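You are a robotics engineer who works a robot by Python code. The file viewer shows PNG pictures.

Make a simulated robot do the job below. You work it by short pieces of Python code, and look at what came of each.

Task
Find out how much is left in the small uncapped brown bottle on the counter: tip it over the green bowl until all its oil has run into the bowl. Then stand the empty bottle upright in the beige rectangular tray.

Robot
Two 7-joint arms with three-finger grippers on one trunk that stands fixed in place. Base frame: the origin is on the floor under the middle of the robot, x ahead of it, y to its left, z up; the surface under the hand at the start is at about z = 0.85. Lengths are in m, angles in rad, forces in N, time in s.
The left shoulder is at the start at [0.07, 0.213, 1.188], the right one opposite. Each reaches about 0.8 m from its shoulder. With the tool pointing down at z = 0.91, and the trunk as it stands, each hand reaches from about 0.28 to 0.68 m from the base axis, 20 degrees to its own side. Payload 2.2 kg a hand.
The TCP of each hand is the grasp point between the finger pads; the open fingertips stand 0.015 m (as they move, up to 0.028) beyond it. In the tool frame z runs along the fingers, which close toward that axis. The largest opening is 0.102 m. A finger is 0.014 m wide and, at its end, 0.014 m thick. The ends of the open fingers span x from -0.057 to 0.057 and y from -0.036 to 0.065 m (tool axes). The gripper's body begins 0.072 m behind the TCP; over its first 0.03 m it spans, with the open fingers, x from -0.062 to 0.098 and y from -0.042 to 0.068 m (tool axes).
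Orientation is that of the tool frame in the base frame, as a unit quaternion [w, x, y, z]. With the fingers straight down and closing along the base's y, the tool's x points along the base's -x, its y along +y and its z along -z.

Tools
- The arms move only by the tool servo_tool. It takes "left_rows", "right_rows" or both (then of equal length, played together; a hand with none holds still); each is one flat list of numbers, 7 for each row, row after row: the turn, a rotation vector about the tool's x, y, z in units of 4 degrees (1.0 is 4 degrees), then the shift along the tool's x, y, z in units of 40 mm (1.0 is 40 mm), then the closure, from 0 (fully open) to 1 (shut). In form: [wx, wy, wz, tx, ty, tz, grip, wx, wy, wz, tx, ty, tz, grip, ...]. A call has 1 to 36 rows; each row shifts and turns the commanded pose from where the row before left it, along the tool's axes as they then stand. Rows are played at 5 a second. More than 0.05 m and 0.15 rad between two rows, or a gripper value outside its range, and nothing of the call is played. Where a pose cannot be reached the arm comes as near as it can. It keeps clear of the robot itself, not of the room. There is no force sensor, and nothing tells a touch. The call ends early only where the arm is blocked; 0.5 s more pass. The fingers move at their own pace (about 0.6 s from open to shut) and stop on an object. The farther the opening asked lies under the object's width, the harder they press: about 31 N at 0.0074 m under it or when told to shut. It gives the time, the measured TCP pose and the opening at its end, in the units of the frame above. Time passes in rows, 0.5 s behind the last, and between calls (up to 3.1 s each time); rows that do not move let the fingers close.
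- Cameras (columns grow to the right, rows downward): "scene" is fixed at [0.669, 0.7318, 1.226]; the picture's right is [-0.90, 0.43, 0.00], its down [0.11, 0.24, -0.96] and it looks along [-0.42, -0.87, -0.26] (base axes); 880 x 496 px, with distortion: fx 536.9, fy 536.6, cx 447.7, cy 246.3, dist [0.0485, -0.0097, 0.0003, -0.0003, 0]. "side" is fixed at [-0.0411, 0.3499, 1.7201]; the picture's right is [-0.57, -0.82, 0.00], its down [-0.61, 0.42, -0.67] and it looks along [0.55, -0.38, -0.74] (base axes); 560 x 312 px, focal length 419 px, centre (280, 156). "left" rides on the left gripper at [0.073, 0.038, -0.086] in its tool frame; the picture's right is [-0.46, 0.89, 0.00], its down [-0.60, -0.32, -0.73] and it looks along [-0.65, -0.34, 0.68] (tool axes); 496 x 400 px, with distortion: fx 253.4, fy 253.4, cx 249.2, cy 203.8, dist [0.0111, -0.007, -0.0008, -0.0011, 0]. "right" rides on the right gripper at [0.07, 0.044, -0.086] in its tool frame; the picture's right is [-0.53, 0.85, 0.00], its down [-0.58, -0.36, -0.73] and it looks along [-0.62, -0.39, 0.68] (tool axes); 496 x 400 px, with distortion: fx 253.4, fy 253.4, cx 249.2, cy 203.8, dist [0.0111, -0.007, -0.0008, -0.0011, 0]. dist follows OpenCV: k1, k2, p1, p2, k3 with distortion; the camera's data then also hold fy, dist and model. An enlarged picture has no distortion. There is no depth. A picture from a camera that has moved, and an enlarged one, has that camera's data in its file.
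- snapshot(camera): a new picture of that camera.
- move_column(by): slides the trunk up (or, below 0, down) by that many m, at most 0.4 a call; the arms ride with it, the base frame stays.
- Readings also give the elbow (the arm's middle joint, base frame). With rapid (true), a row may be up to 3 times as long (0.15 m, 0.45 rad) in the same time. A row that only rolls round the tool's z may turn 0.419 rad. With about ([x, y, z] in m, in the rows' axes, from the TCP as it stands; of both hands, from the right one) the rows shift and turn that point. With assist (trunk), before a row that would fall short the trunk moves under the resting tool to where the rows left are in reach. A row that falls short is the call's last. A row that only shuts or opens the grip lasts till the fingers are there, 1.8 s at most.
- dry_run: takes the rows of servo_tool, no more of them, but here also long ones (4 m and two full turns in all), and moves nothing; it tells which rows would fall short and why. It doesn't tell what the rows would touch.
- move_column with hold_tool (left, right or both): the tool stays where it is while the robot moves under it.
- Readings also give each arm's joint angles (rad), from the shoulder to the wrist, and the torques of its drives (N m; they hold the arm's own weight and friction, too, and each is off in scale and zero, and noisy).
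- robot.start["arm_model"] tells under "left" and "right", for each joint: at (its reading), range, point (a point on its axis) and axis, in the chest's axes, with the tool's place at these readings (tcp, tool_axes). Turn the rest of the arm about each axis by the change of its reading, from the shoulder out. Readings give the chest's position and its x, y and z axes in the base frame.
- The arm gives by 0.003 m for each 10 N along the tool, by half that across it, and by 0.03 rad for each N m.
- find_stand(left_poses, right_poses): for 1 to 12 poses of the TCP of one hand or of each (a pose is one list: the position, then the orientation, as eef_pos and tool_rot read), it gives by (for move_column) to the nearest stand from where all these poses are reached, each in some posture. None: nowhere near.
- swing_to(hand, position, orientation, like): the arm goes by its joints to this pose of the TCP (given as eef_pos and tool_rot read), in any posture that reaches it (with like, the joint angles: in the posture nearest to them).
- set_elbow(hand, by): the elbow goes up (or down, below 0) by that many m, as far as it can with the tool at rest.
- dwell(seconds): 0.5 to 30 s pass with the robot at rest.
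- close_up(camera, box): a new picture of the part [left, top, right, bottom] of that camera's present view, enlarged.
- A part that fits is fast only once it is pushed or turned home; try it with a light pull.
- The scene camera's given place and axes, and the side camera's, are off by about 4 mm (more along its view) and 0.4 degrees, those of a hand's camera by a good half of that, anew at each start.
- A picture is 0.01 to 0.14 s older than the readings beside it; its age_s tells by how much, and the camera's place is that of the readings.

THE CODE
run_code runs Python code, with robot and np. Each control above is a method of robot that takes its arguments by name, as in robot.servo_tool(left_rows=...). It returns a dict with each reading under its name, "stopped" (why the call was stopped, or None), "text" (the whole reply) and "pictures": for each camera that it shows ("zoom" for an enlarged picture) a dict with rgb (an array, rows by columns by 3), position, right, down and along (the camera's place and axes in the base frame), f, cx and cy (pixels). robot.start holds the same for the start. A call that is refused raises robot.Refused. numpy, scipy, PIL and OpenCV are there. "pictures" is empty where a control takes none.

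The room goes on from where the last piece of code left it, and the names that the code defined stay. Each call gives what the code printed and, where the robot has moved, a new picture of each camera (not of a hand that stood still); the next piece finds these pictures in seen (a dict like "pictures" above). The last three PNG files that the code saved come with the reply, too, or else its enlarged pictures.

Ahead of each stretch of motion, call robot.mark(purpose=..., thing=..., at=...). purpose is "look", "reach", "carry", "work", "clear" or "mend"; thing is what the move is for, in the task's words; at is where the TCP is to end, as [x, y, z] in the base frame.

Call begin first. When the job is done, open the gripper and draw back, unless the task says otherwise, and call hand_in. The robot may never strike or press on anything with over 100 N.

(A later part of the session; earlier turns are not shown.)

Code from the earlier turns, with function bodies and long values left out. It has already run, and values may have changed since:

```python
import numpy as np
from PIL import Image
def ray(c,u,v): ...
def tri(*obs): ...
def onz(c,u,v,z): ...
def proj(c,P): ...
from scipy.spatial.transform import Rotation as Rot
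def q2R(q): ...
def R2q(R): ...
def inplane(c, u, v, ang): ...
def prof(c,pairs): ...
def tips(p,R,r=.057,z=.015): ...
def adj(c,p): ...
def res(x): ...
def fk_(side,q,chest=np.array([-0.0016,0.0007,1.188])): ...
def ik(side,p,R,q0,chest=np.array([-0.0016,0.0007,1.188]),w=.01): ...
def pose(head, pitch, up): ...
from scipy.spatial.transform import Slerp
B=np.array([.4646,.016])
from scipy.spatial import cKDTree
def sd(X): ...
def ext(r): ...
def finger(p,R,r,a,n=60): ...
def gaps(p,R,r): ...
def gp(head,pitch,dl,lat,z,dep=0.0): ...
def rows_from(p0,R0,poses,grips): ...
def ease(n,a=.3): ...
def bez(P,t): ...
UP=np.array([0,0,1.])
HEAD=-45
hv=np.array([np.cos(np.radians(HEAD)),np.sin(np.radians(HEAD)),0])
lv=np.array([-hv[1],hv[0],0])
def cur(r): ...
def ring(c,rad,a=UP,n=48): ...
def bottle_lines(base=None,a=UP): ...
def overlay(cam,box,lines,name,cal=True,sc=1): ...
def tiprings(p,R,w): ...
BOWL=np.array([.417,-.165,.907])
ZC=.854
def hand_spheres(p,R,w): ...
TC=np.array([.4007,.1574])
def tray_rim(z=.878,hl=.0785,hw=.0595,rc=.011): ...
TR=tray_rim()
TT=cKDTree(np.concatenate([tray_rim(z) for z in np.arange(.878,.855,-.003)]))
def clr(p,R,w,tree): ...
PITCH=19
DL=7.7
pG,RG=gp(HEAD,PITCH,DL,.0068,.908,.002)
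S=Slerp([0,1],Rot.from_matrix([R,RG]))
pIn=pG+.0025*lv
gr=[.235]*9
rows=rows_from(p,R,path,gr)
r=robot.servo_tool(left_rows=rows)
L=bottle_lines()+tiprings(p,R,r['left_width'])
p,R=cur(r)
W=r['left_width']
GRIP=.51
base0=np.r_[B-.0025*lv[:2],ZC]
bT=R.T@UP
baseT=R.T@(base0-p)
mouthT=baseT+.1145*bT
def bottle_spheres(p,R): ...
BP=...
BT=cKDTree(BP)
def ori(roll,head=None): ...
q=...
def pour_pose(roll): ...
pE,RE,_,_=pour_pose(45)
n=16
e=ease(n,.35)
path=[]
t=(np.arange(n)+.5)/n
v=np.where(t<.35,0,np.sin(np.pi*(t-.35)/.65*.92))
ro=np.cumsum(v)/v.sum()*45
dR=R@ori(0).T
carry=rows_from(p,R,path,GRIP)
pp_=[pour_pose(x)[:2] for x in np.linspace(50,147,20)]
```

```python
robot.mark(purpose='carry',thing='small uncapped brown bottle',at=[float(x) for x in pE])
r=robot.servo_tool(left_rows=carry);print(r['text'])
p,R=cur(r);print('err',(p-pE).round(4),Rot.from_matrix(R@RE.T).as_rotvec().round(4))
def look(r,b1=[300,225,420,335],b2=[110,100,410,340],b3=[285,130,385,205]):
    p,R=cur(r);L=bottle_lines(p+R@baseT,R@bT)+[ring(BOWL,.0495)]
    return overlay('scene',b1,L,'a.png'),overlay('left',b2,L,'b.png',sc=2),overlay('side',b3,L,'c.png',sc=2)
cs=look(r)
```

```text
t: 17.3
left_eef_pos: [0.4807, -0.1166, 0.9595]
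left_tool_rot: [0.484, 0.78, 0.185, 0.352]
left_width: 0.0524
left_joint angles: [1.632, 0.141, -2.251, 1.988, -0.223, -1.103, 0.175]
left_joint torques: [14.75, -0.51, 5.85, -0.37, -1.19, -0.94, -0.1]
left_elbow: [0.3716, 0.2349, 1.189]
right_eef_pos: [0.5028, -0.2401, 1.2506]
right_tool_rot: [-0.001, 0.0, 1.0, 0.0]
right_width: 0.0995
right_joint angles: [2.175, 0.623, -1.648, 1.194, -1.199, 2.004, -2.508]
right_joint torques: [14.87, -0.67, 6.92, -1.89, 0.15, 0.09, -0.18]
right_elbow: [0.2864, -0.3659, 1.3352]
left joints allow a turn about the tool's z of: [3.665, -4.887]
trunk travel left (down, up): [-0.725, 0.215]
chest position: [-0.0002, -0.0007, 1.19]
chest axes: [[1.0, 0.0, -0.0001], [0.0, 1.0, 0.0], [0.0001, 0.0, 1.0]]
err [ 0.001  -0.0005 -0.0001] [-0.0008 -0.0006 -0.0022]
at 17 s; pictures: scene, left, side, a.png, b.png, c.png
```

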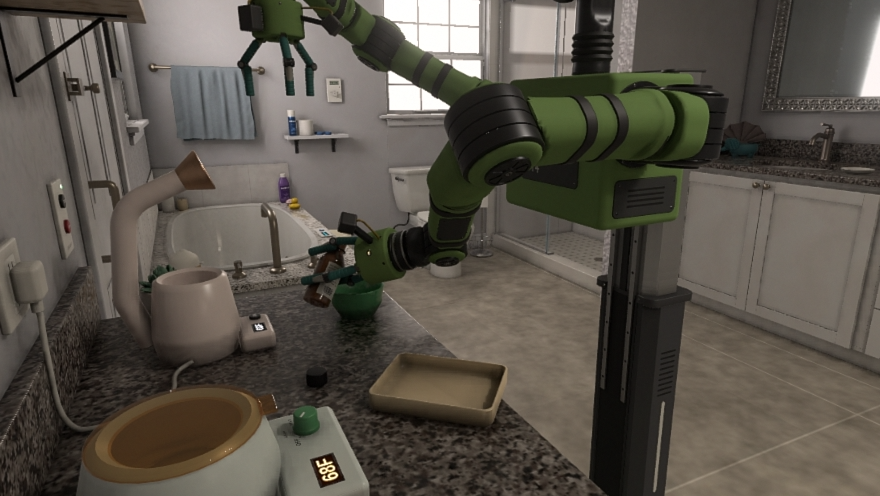

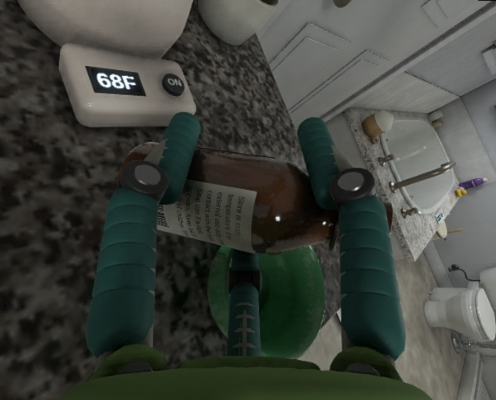

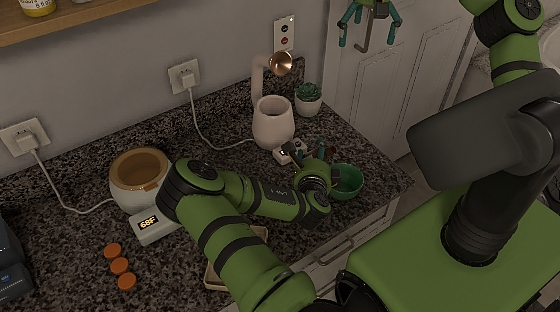

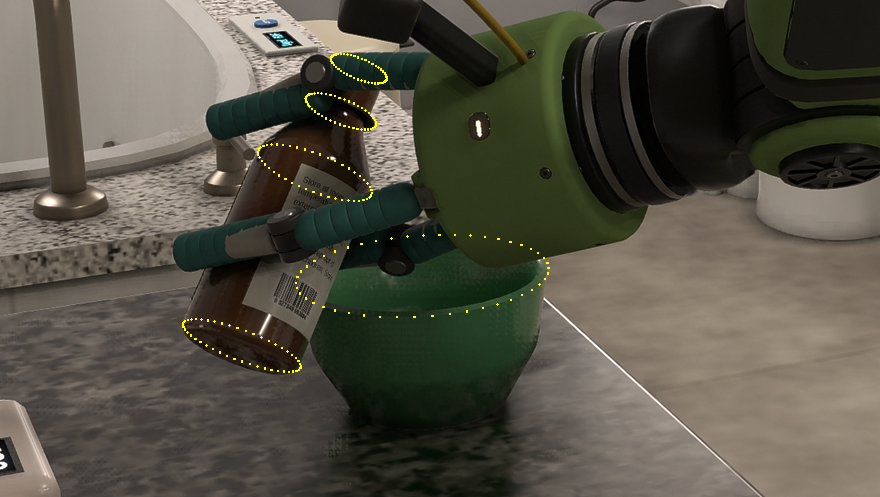

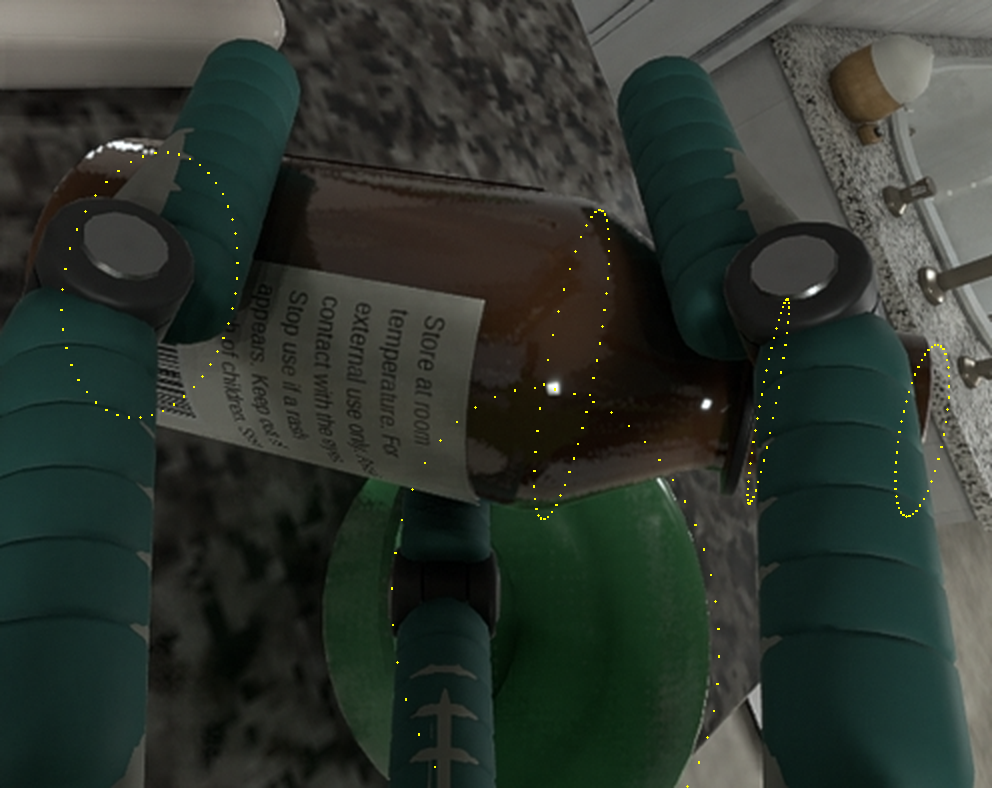

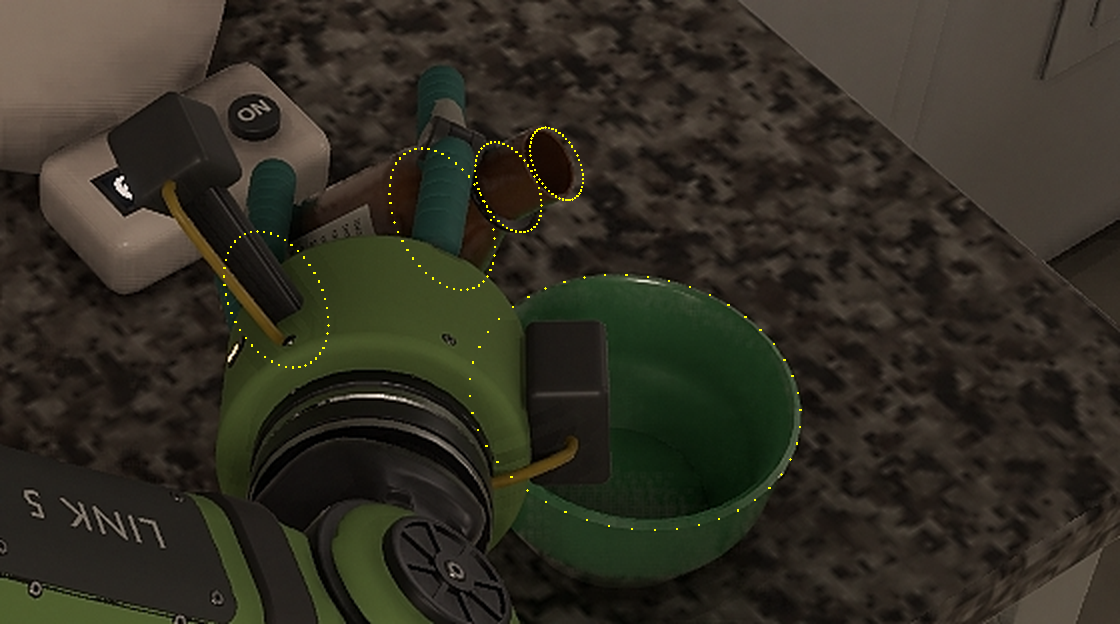

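```python
ro=45+(104-45)*ease(22,.15)
path=[pour_pose(x)[:2] for x in ro]
rows=rows_from(pE,RE,path,GRIP)
pC,RC=path[-1]
robot.mark(purpose='work',thing='tip the brown bottle over the green bowl',at=[float(x) for x in pC])
r=robot.servo_tool(left_rows=rows);print(r['text'])
p,R=cur(r);print('err',(p-pC).round(4),Rot.from_matrix(R@RC.T).as_rotvec().round(4))
for cam,b in (('scene',[300,225,420,335]),('left',[200,120,496,400]),('side',[300,140,380,205])): robot.close_up(camera=cam,box=b)
```

```text
rows 22 max turn 0.053 max step 0.0021
t: 22.2
left_eef_pos: [0.4794, -0.1359, 0.9639]
left_tool_rot: [0.269, 0.723, -0.207, 0.601]
left_width: 0.0524
left_joint angles: [1.531, 0.106, -2.22, 1.934, -0.384, -1.218, -0.852]
left_joint torques: [13.83, -1.26, 6.22, 0.24, -1.3, -0.91, -0.05]
left_elbow: [0.3717, 0.2228, 1.154]
right_eef_pos: [0.5026, -0.2402, 1.2507]
right_tool_rot: [-0.001, 0.0, 1.0, 0.0]
right_width: 0.0995
right_joint angles: [2.182, 0.611, -1.641, 1.168, -1.201, 2.019, -2.519]
right_joint torques: [14.68, -0.75, 6.47, -1.78, 0.16, 0.01, -0.15]
right_elbow: [0.2907, -0.3615, 1.3296]
left joints allow a turn about the tool's z of: [2.618, -5.061]
trunk travel left (down, up): [-0.725, 0.215]
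chest position: [0.0007, 0.0001, 1.1839]
chest axes: [[1.0, 0.0, 0.0001], [0.0, 1.0, 0.0001], [-0.0001, -0.0001, 1.0]]
err [ 0.002  -0.0011  0.0003] [ 0.0016 -0.0025 -0.0019]
at 23 s; pictures: scene, left, side, 042_zoom.png, 043_zoom.png, 044_zoom.png
```

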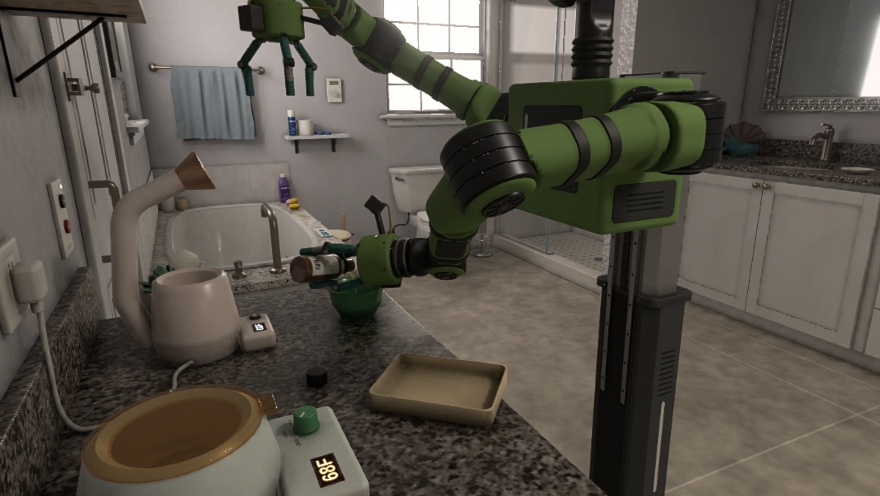

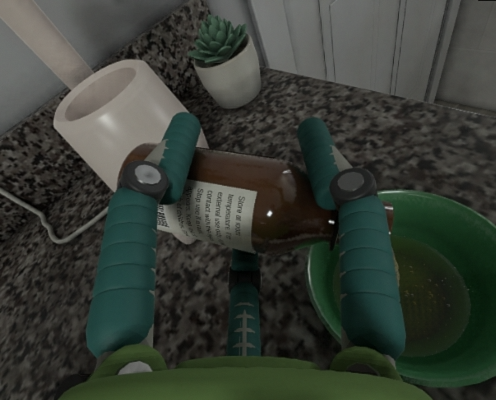

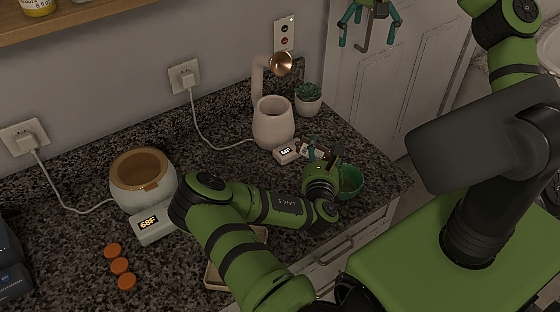

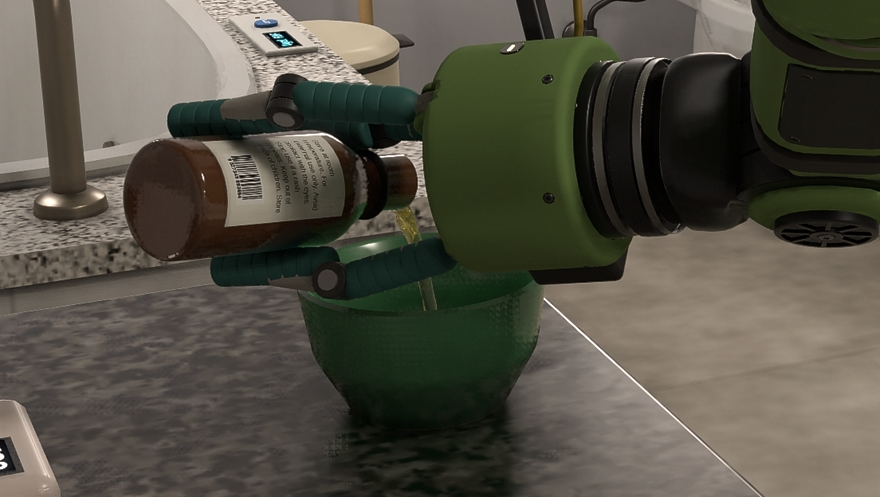

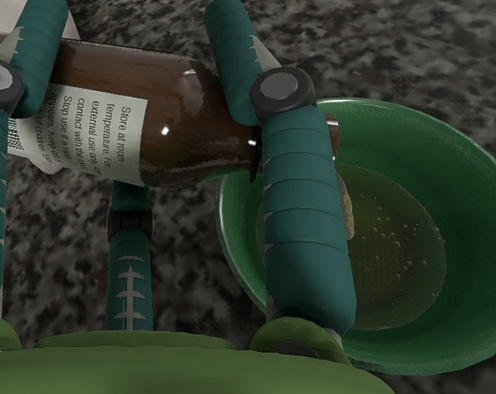

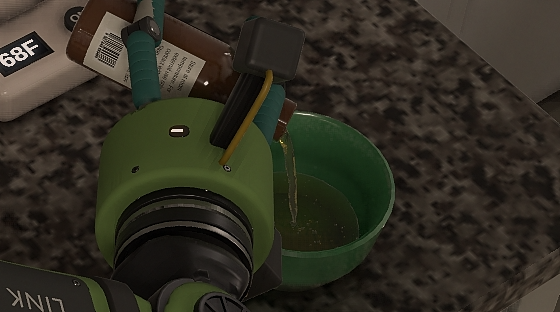

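```python
ro=104+(147-104)*ease(16,.2)
path=[pour_pose(x)[:2] for x in ro]
rows=rows_from(pC,RC,path,GRIP)
pC,RC=path[-1]
robot.mark(purpose='work',thing='tip the brown bottle over the green bowl',at=[float(x) for x in pC])
r=robot.servo_tool(left_rows=rows);print(r['text'])
p,R=cur(r);print('err',(p-pC).round(4),Rot.from_matrix(R@RC.T).as_rotvec().round(4),'tilt',np.degrees(np.arccos((R@bT)[2])))
for cam,b in (('scene',[300,225,420,335]),('left',[200,120,496,400]),('side',[300,140,380,205])): robot.close_up(camera=cam,box=b)
```

```text
rows 16 max turn 0.055 max step 0.0037
t: 26.5
left_eef_pos: [0.4464, -0.1633, 0.9851]
left_tool_rot: [0.031, 0.576, -0.44, 0.688]
left_width: 0.0525
left_joint angles: [1.602, -0.07, -2.285, 1.957, -0.337, -1.419, -1.508]
left_joint torques: [13.12, -0.52, 5.55, -0.57, -1.26, -1.02, -0.05]
left_elbow: [0.3743, 0.1741, 1.1733]
right_eef_pos: [0.5026, -0.2402, 1.2506]
right_tool_rot: [-0.001, 0.0, 1.0, 0.0]
right_width: 0.0995
right_joint angles: [2.182, 0.611, -1.641, 1.168, -1.201, 2.019, -2.519]
right_joint torques: [14.84, -1.27, 6.54, -2.33, 0.13, 0.11, -0.18]
right_elbow: [0.2907, -0.3615, 1.3296]
left joints allow a turn about the tool's z of: [1.222, -5.411]
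trunk travel left (down, up): [-0.725, 0.215]
chest position: [0.0007, 0.0002, 1.1842]
chest axes: [[1.0, 0.0, 0.0001], [0.0, 1.0, 0.0001], [-0.0001, -0.0001, 1.0]]
err [-0.0002 -0.0009  0.0005] [ 0.0005 -0.002   0.0007] tilt 141.12798702199711
at 27 s; pictures: scene, left, side, 047_zoom.png, 048_zoom.png, 049_zoom.png
```

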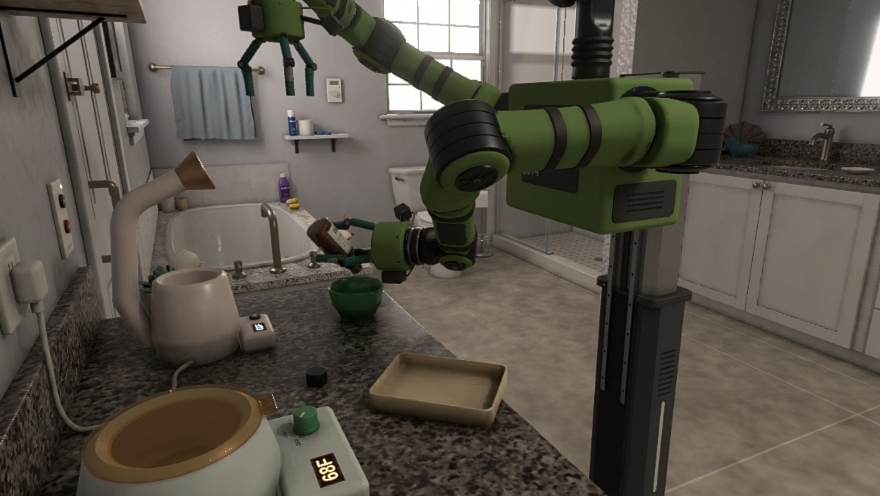

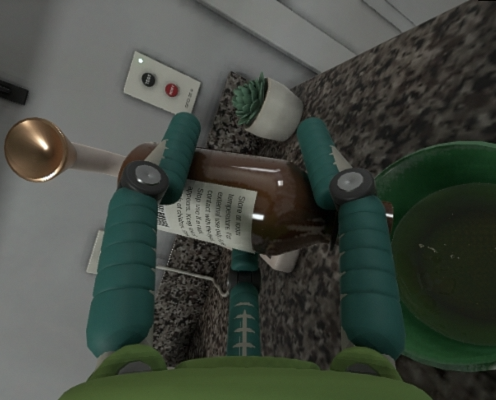

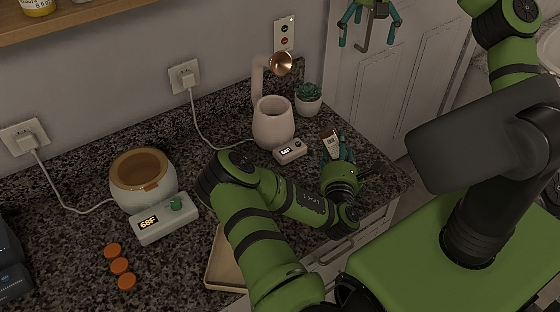

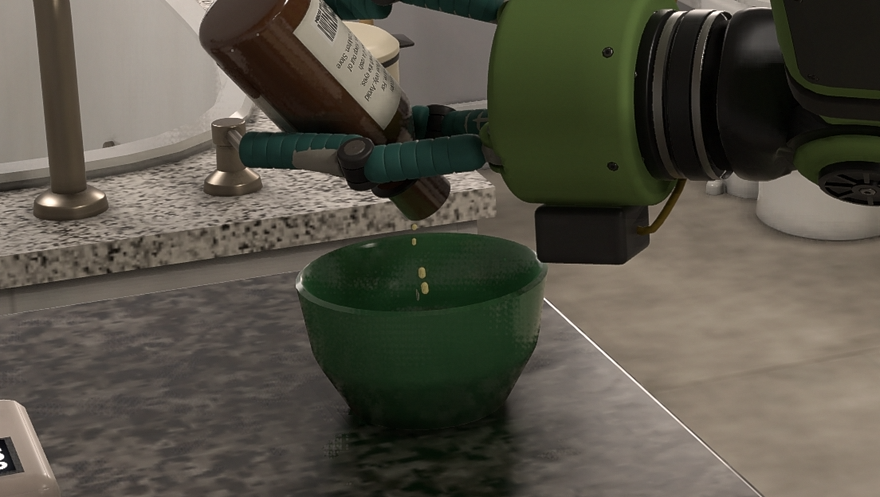

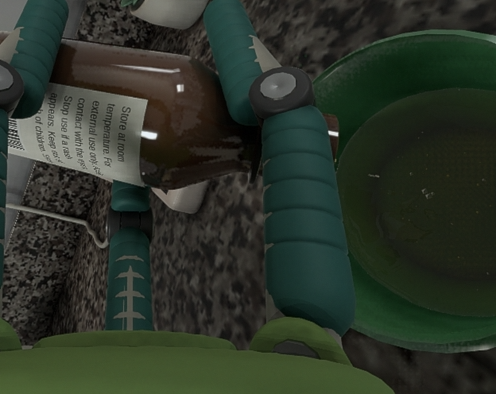

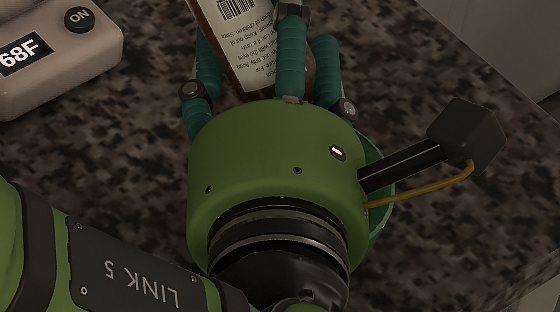

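```python
r=robot.dwell(seconds=3);print(r['t'])
ims=[]
for i in range(3):
    z=robot.close_up(camera='scene',box=[325,255,390,300]);ims.append(z['pictures']['zoom']['rgb']);print(z.get('t'))
Image.fromarray(np.concatenate([a[::2,::2] for a in ims],0).astype(np.uint8)).save('a.png')
zl=robot.close_up(camera='left',box=[300,130,496,380])['pictures']['zoom'];Image.fromarray(zl['rgb'].astype(np.uint8)).resize((992,788),Image.LANCZOS).save('b.png')
```

```text
33.3
None
None
None
at 34 s; pictures: scene, side, a.png, b.png
```

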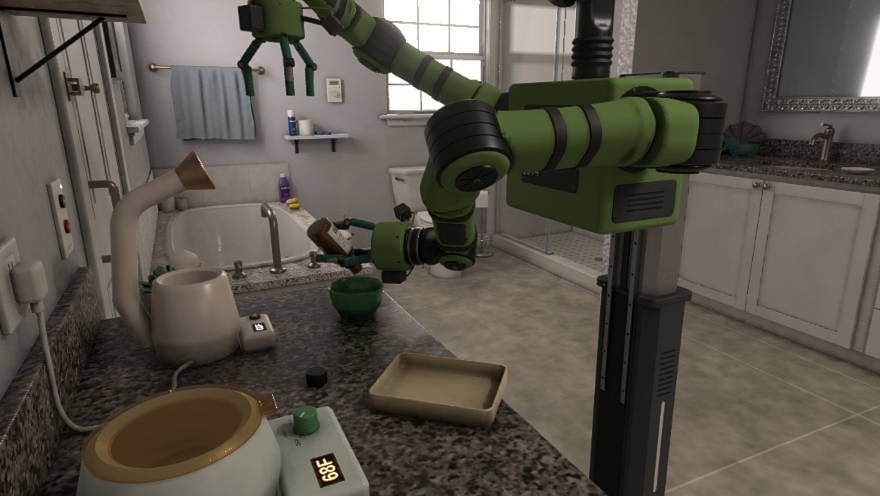

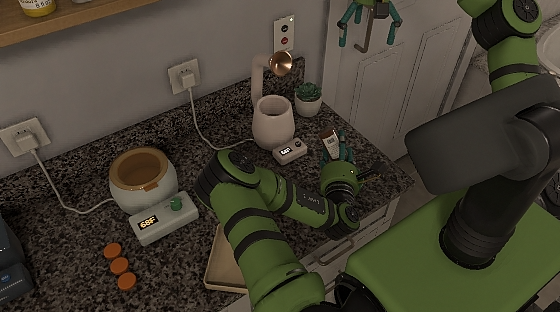

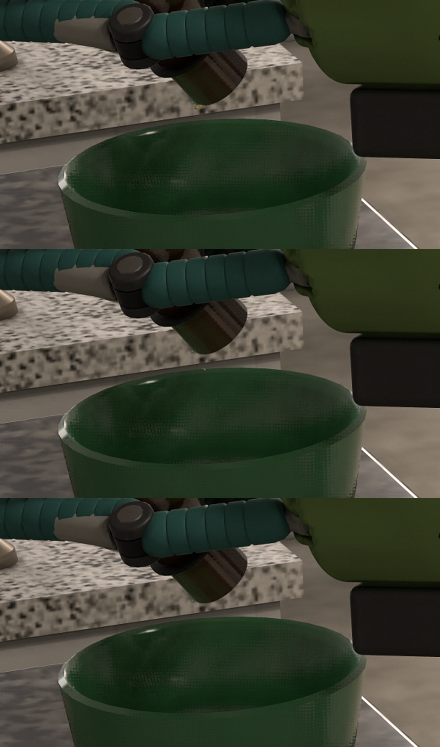

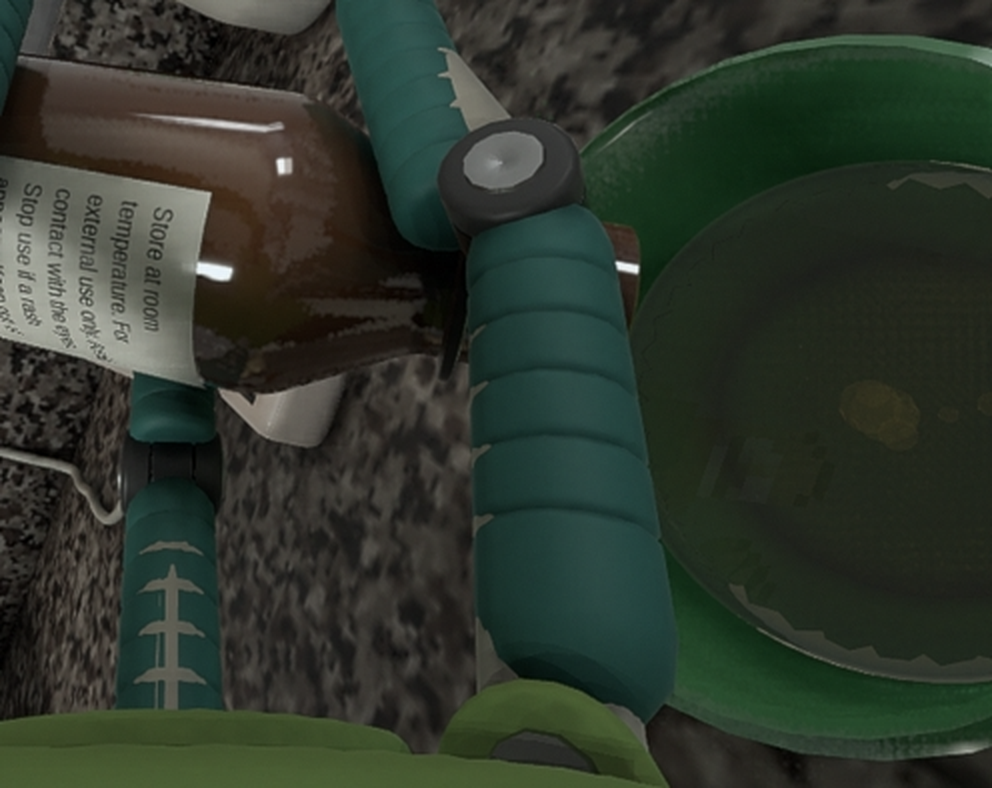

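```python
r=robot.dwell(seconds=4);print(r['t'])
ims=[];il=[]
for i in range(6):
    z=robot.close_up(camera='scene',box=[335,262,380,296]);ims.append(z['pictures']['zoom']['rgb'])
    z=robot.close_up(camera='left',box=[380,180,496,340]);il.append(z['pictures']['zoom']['rgb']);print(z['text'][:60])
def grid(L,s=2): return Image.fromarray(np.concatenate([np.concatenate([a[::s,::s] for a in L[i:i+2]],1) for i in (0,2,4)],0).astype(np.uint8))
grid(ims).save('a.png');grid(il,1).save('b.png')
```

```text
38.6
2.46 times; it has an f, cx and cy of its own
2.46 times; it has an f, cx and cy of its own
2.46 times; it has an f, cx and cy of its own
2.46 times; it has an f, cx and cy of its own
2.46 times; it has an f, cx and cy of its own
2.46 times; it has an f, cx and cy of its own
at 39 s; pictures: scene, side, a.png, b.png
```

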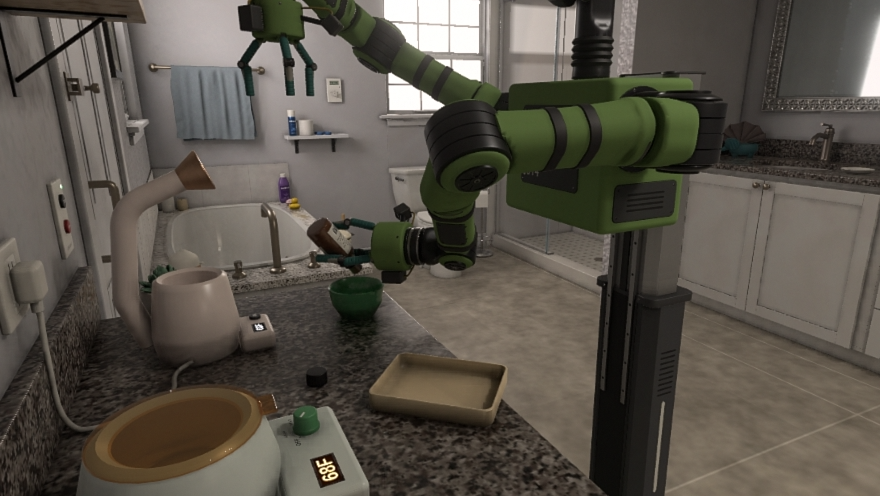

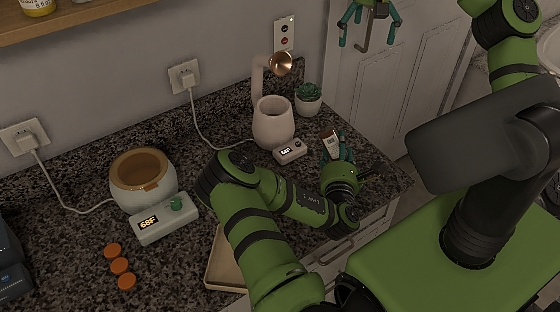

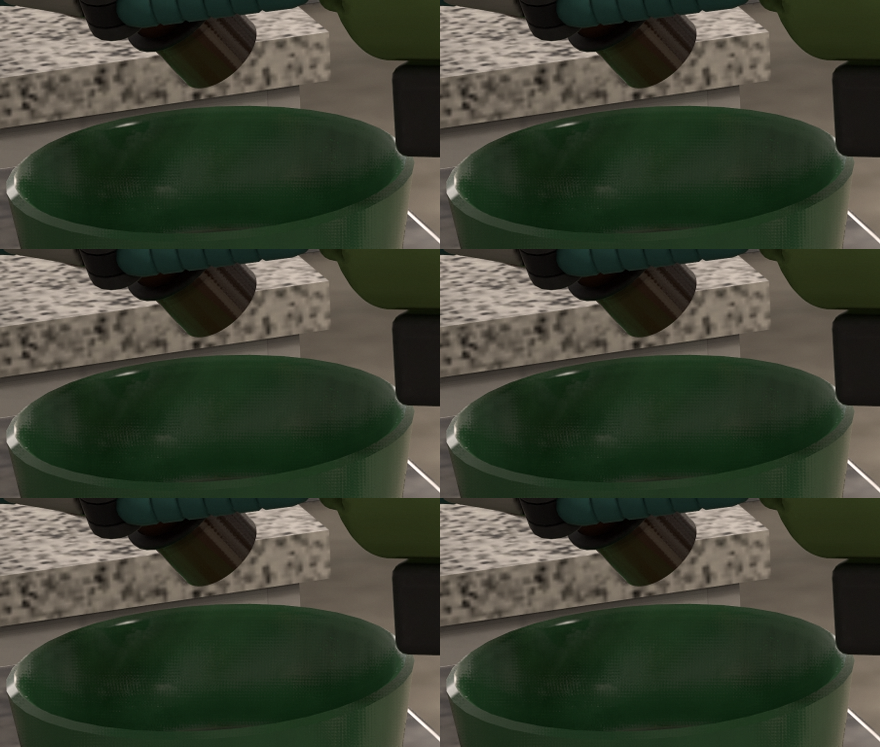

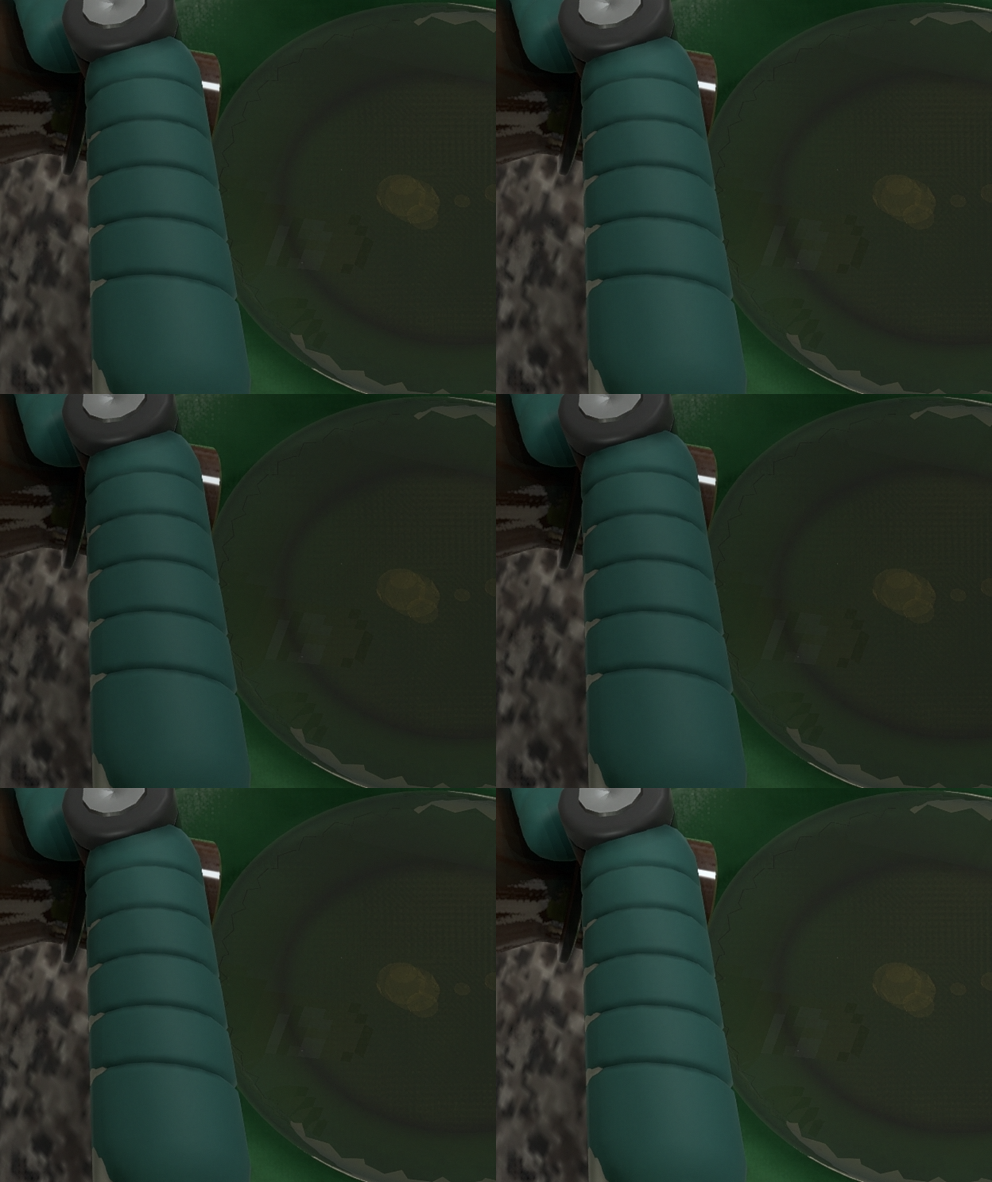

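```python
HT=-45
Rup=Rot.from_rotvec(UP*np.radians(HT-HEAD)).as_matrix()@ori(0)
a=Rup@bT;Rup=Rot.from_rotvec(np.cross(a,UP)).as_matrix()@Rup;print(Rup@bT)
spot=np.r_[TC-.008*lv[:2]+.008*hv[:2],.8575]
pPl=spot-Rup@baseT;pAb=pPl+.012*UP;print(spot,pPl)
# roll profile over the whole move, travel starting when the bottle is back at about 60 degrees
n=35;t=(np.arange(n)+.5)/n
v=np.sin(np.minimum(1,np.minimum(t/.12,np.clip((.70-t)/.25,0,1)))*np.pi/2);ro=147*(1-np.cumsum(v)/v.sum())
k=int(np.argmax(ro<58));m_=n-k;e=np.r_[np.zeros(k),ease(m_,.4)]
path=[]
for x,s_ in zip(ro,e):
    base_p=pour_pose(max(x,45))[0]
    q_=bez([pE,pE+[-.005,.10,.015],pAb+[.005,-.02,.075],pAb],s_)+(base_p-pE)
    Rr=Rot.from_rotvec(Rot.from_matrix(Rup@ori(0).T).as_rotvec()*s_).as_matrix()@ori(max(x,0))
    path.append((q_,Rr))
q=np.array(r['left_joint angles'])
for (a,b),c in zip(path,ro):
    q,er=ik('left',a,b,q)
    print(round(c),a.round(3),clr(a,b,W,BT)[0],clr(a,b,W,TT)[:2],BT.query(bottle_spheres(a,b))[0].min().round(3),TT.query(bottle_spheres(a,b))[0].min().round(3),q[[3,5]].round(2))
back=rows_from(pC,RC,path,GRIP)
print(robot.dry_run(left_rows=back)['text'])
print(clr(pPl,Rup,W,TT),clr(pPl+.003*lv,Rup,.0763,TT))
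```

```text
[-3.81845529e-09 -8.59830897e-09  1.00000000e+00]
[0.4007     0.14608629 0.8575    ] [0.4067828  0.15023209 0.9113    ]
146 [ 0.448 -0.161  0.984] 0.0188 (np.float64(0.145), 'box') 0.043 0.221 [ 1.94 -1.41]
142 [ 0.451 -0.159  0.983] 0.018 (np.float64(0.1442), 'palm') 0.042 0.219 [ 1.94 -1.39]
136 [ 0.456 -0.154  0.981] 0.0169 (np.float64(0.1386), 'palm') 0.04 0.216 [ 1.94 -1.35]
129 [ 0.462 -0.15   0.977] 0.0159 (np.float64(0.1321), 'palm') 0.037 0.212 [ 1.93 -1.31]
121 [ 0.467 -0.145  0.973] 0.0152 (np.float64(0.1254), 'palm') 0.033 0.207 [ 1.93 -1.26]
114 [ 0.472 -0.14   0.969] 0.0153 (np.float64(0.1198), 'palm') 0.03 0.203 [ 1.92 -1.22]
106 [ 0.476 -0.136  0.965] 0.0161 (np.float64(0.1148), 'palm') 0.027 0.197 [ 1.92 -1.18]
99 [ 0.48  -0.132  0.962] 0.0181 (np.float64(0.1111), 'palm') 0.026 0.191 [ 1.92 -1.14]
91 [ 0.482 -0.129  0.959] 0.0186 (np.float64(0.1087), 'palm') 0.025 0.186 [ 1.92 -1.11]
84 [ 0.484 -0.126  0.958] 0.0162 (np.float64(0.1076), 'palm') 0.026 0.18 [ 1.93 -1.08]
77 [ 0.484 -0.123  0.957] 0.0143 (np.float64(0.1082), 'palm') 0.028 0.176 [ 1.94 -1.05]
69 [ 0.484 -0.121  0.957] 0.0128 (np.float64(0.1095), 'palm') 0.029 0.172 [ 1.95 -1.03]
62 [ 0.483 -0.12   0.958] 0.013 (np.float64(0.1112), 'palm') 0.03 0.168 [ 1.96 -1.02]
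54 [ 0.482 -0.116  0.959] 0.0158 (np.float64(0.1121), 'palm') 0.031 0.163 [ 1.98 -1.01]
47 [ 0.48  -0.109  0.96 ] 0.0204 (np.float64(0.1113), 'palm') 0.033 0.157 [ 2.01 -1.  ]
39 [ 0.478 -0.101  0.962] 0.0246 (np.float64(0.1084), 'palm') 0.036 0.149 [ 2.04 -0.97]
32 [ 0.477 -0.089  0.964] 0.03 (np.float64(0.1038), 'palm') 0.041 0.139 [ 2.07 -0.94]
25 [ 0.475 -0.074  0.966] 0.0381 (np.float64(0.0984), 'palm') 0.048 0.126 [ 2.11 -0.9 ]
18 [ 0.472 -0.056  0.968] 0.049 (np.float64(0.0917), 'palm') 0.058 0.112 [ 2.16 -0.87]
13 [ 0.467 -0.037  0.971] 0.0628 (np.float64(0.0847), 'palm') 0.071 0.095 [ 2.21 -0.82]
8 [ 0.462 -0.016  0.973] 0.0788 (np.float64(0.0795), 'k330') 0.086 0.079 [ 2.25 -0.78]
4 [0.456 0.006 0.974] 0.0961 (np.float64(0.0694), 'k330') 0.102 0.063 [ 2.3  -0.73]
1 [0.45  0.027 0.975] 0.1138 (np.float64(0.0637), 'k330') 0.12 0.05 [ 2.33 -0.67]
0 [0.443 0.047 0.975] 0.1312 (np.float64(0.0624), 'k330') 0.138 0.044 [ 2.36 -0.62]
0 [0.437 0.066 0.974] 0.1481 (np.float64(0.0607), 'f330') 0.157 0.042 [ 2.39 -0.56]
0 [0.43  0.084 0.972] 0.164 (np.float64(0.0546), 'f330') 0.174 0.04 [ 2.4 -0.5]
0 [0.424 0.101 0.968] 0.1787 (np.float64(0.0512), 'f330') 0.19 0.036 [ 2.41 -0.44]
0 [0.419 0.115 0.962] 0.1913 (np.float64(0.0498), 'f330') 0.205 0.032 [ 2.4  -0.39]
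0 [0.415 0.127 0.956] 0.2017 (np.float64(0.0496), 'f330') 0.216 0.029 [ 2.39 -0.35]
0 [0.412 0.136 0.948] 0.2095 (np.float64(0.0497), 'f330') 0.225 0.027 [ 2.38 -0.31]
0 [0.409 0.142 0.941] 0.215 (np.float64(0.0445), 'k330') 0.232 0.026 [ 2.36 -0.29]
0 [0.408 0.146 0.934] 0.2186 (np.float64(0.0379), 'k330') 0.236 0.027 [ 2.34 -0.28]
0 [0.407 0.149 0.928] 0.2207 (np.float64(0.033), 'k330') 0.238 0.028 [ 2.32 -0.27]
0 [0.407 0.15  0.925] 0.2218 (np.float64(0.0298), 'palm') 0.24 0.029 [ 2.31 -0.27]
0 [0.407 0.15  0.923] 0.2221 (np.float64(0.0285), 'palm') 0.24 0.029 [ 2.31 -0.27]
rows 35 max turn 0.131 max step 0.0223
every row is in reach
(np.float64(0.0165), 'palm', np.float64(0.8721), 'f330') (np.float64(0.0108), 'k330', np.float64(0.8642), 'f330')
at 39 s; pictures: scene, side
```

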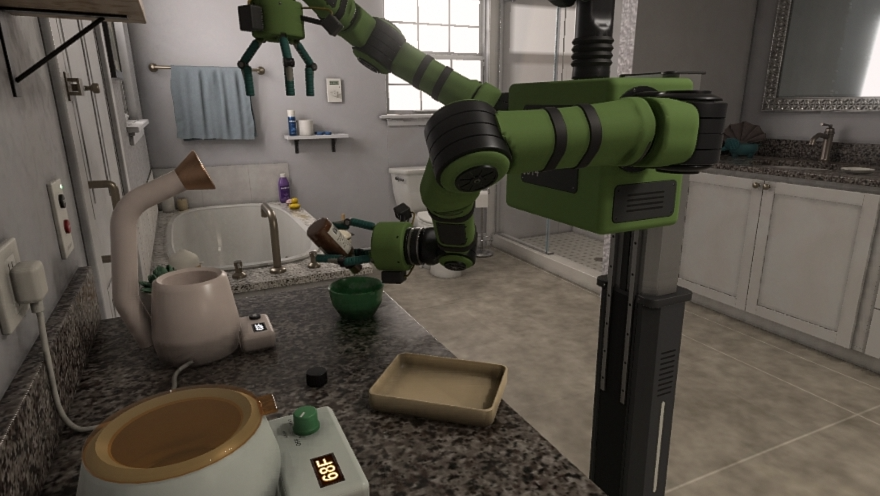

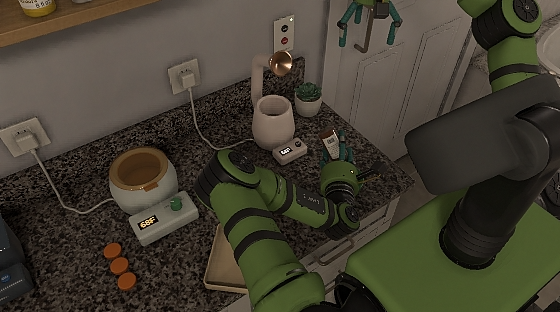

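```python
robot.mark(purpose='carry',thing='empty brown bottle to the beige rectangular tray',at=[float(x) for x in pAb])
r=robot.servo_tool(left_rows=back);print(r['text'])
pC,RC=path[-1]
p,R=cur(r);print('err',(p-pC).round(4),Rot.from_matrix(R@RC.T).as_rotvec().round(4),'axis',(R@bT).round(4))
L=bottle_lines(p+R@baseT,R@bT)+[TR]
cs=overlay('scene',[360,295,520,430],L,'a.png');cl_=overlay('left',[0,80,410,330],L,'b.png',sc=2);cd_=overlay('side',[195,150,375,300],L,'c.png',sc=2)
```

```text
t: 46.0
left_eef_pos: [0.4095, 0.1498, 0.9243]
left_tool_rot: [0.569, 0.679, 0.451, 0.111]
left_width: 0.0525
left_joint angles: [0.48, 1.356, -1.227, 2.314, -0.764, -0.241, 0.567]
left_joint torques: [6.34, 6.63, 5.19, 3.82, -0.45, -0.17, -0.01]
left_elbow: [0.121, 0.4999, 1.1076]
right_eef_pos: [0.5027, -0.2401, 1.2506]
right_tool_rot: [-0.001, 0.0, 1.0, 0.0]
right_width: 0.0995
right_joint angles: [2.178, 0.616, -1.641, 1.178, -1.201, 2.014, -2.515]
right_joint torques: [14.95, -1.26, 6.67, -2.08, 0.14, 0.12, -0.15]
right_elbow: [0.2895, -0.3622, 1.3315]
left joints allow a turn about the tool's z of: [4.014, -5.061]
trunk travel left (down, up): [-0.725, 0.215]
chest position: [-0.0014, -0.0008, 1.1854]
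chest axes: [[1.0, 0.0, 0.0], [0.0, 1.0, 0.0], [0.0, 0.0, 1.0]]
err [ 0.0027 -0.0004  0.001 ] [ 0.0025  0.0034 -0.005 ] axis [ 0.0034 -0.0025  1.    ]
at 46 s; pictures: scene, left, side, a.png, b.png, c.png
```

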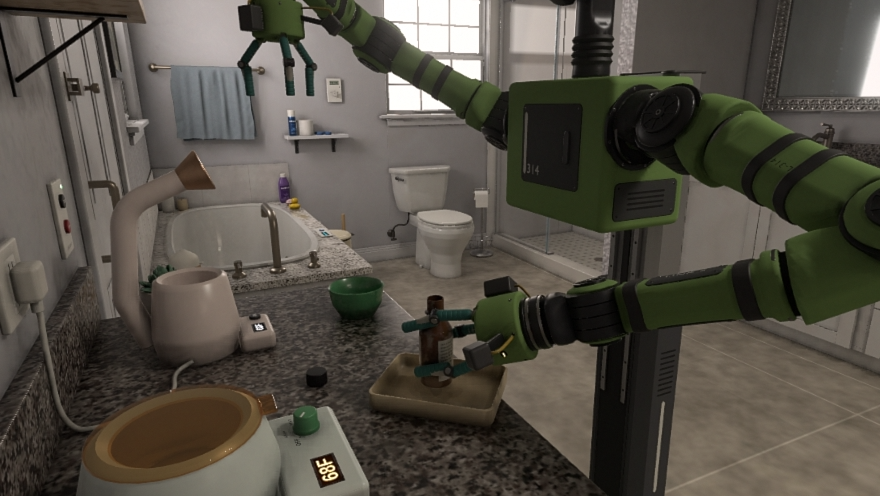

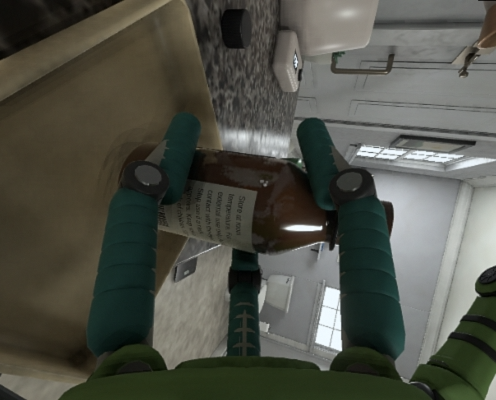

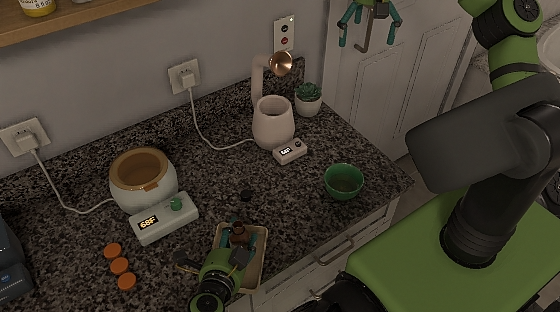

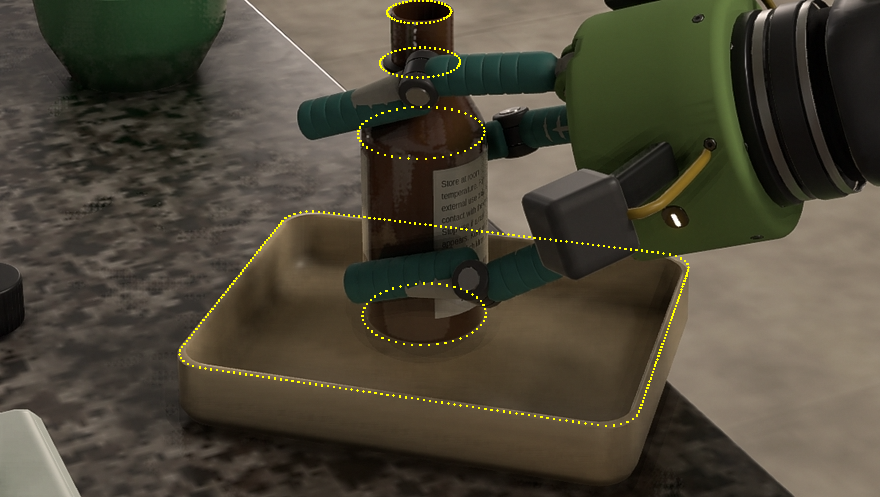

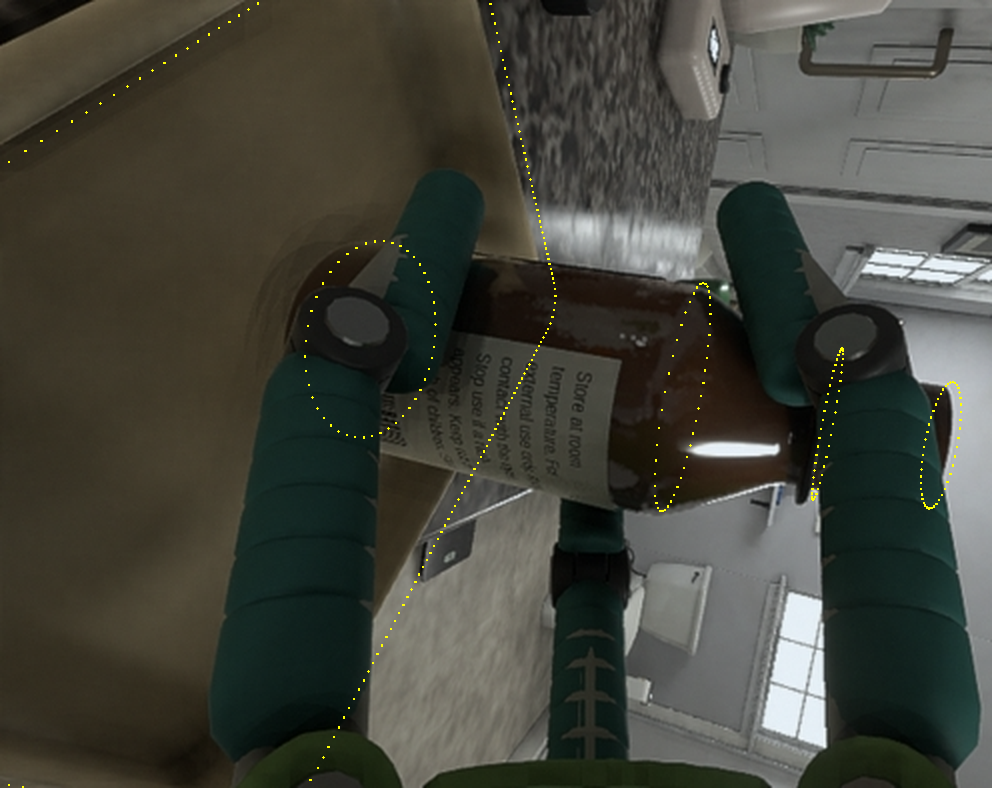

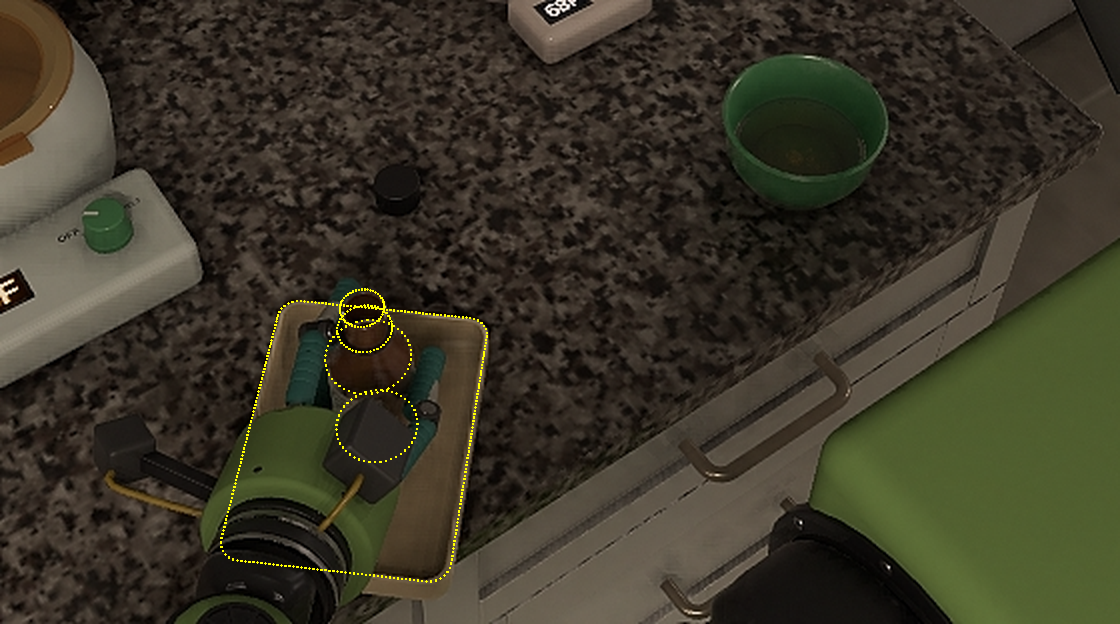

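```python
tq0=np.array(r['left_joint torques'])
path=[(pC-UP*.0135*s_,RC) for s_ in ease(5,.45)]
rows=rows_from(pC,RC,path,GRIP);pC,RC=path[-1]
robot.mark(purpose='carry',thing='empty brown bottle to the beige rectangular tray',at=[float(x) for x in (p-UP*.0135)])
r=robot.servo_tool(left_rows=rows);print(r['text'])
p,R=cur(r);print('err',(p-pC).round(4),Rot.from_matrix(R@RC.T).as_rotvec().round(4),'dtq',np.array(r['left_joint torques'])-tq0)
z=robot.close_up(camera='scene',box=[400,350,480,410]);z=robot.close_up(camera='left',box=[70,110,230,260])
```

```text
rows 5 max turn 0.0 max step 0.004
t: 47.8
left_eef_pos: [0.4083, 0.1487, 0.9126]
left_tool_rot: [0.57, 0.678, 0.45, 0.111]
left_width: 0.0525
left_joint angles: [0.461, 1.328, -1.236, 2.276, -0.888, -0.241, 0.663]
left_joint torques: [4.8, 7.21, 2.37, 1.57, -0.25, -0.2, -0.15]
left_elbow: [0.1249, 0.4997, 1.1004]
right_eef_pos: [0.5017, -0.2403, 1.2496]
right_tool_rot: [0.0, 0.0, 1.0, 0.0]
right_width: 0.0995
right_joint angles: [2.176, 0.62, -1.642, 1.183, -1.201, 2.011, -2.512]
right_joint torques: [14.61, -0.72, 6.46, -1.83, 0.16, 0.02, -0.14]
right_elbow: [0.2864, -0.364, 1.3333]
left joints allow a turn about the tool's z of: [4.014, -5.236]
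trunk travel left (down, up): [-0.725, 0.215]
chest position: [-0.0015, 0.0002, 1.1876]
chest axes: [[1.0, 0.0, 0.0008], [0.0, 1.0, 0.0003], [-0.0008, -0.0003, 1.0]]
err [ 0.0015 -0.0015  0.0028] [ 0.0002  0.0011 -0.0057] dtq [-1.54  0.58 -2.82 -2.25  0.2  -0.03 -0.14]
at 48 s; pictures: scene, left, side, 079_zoom.png, 080_zoom.png
```

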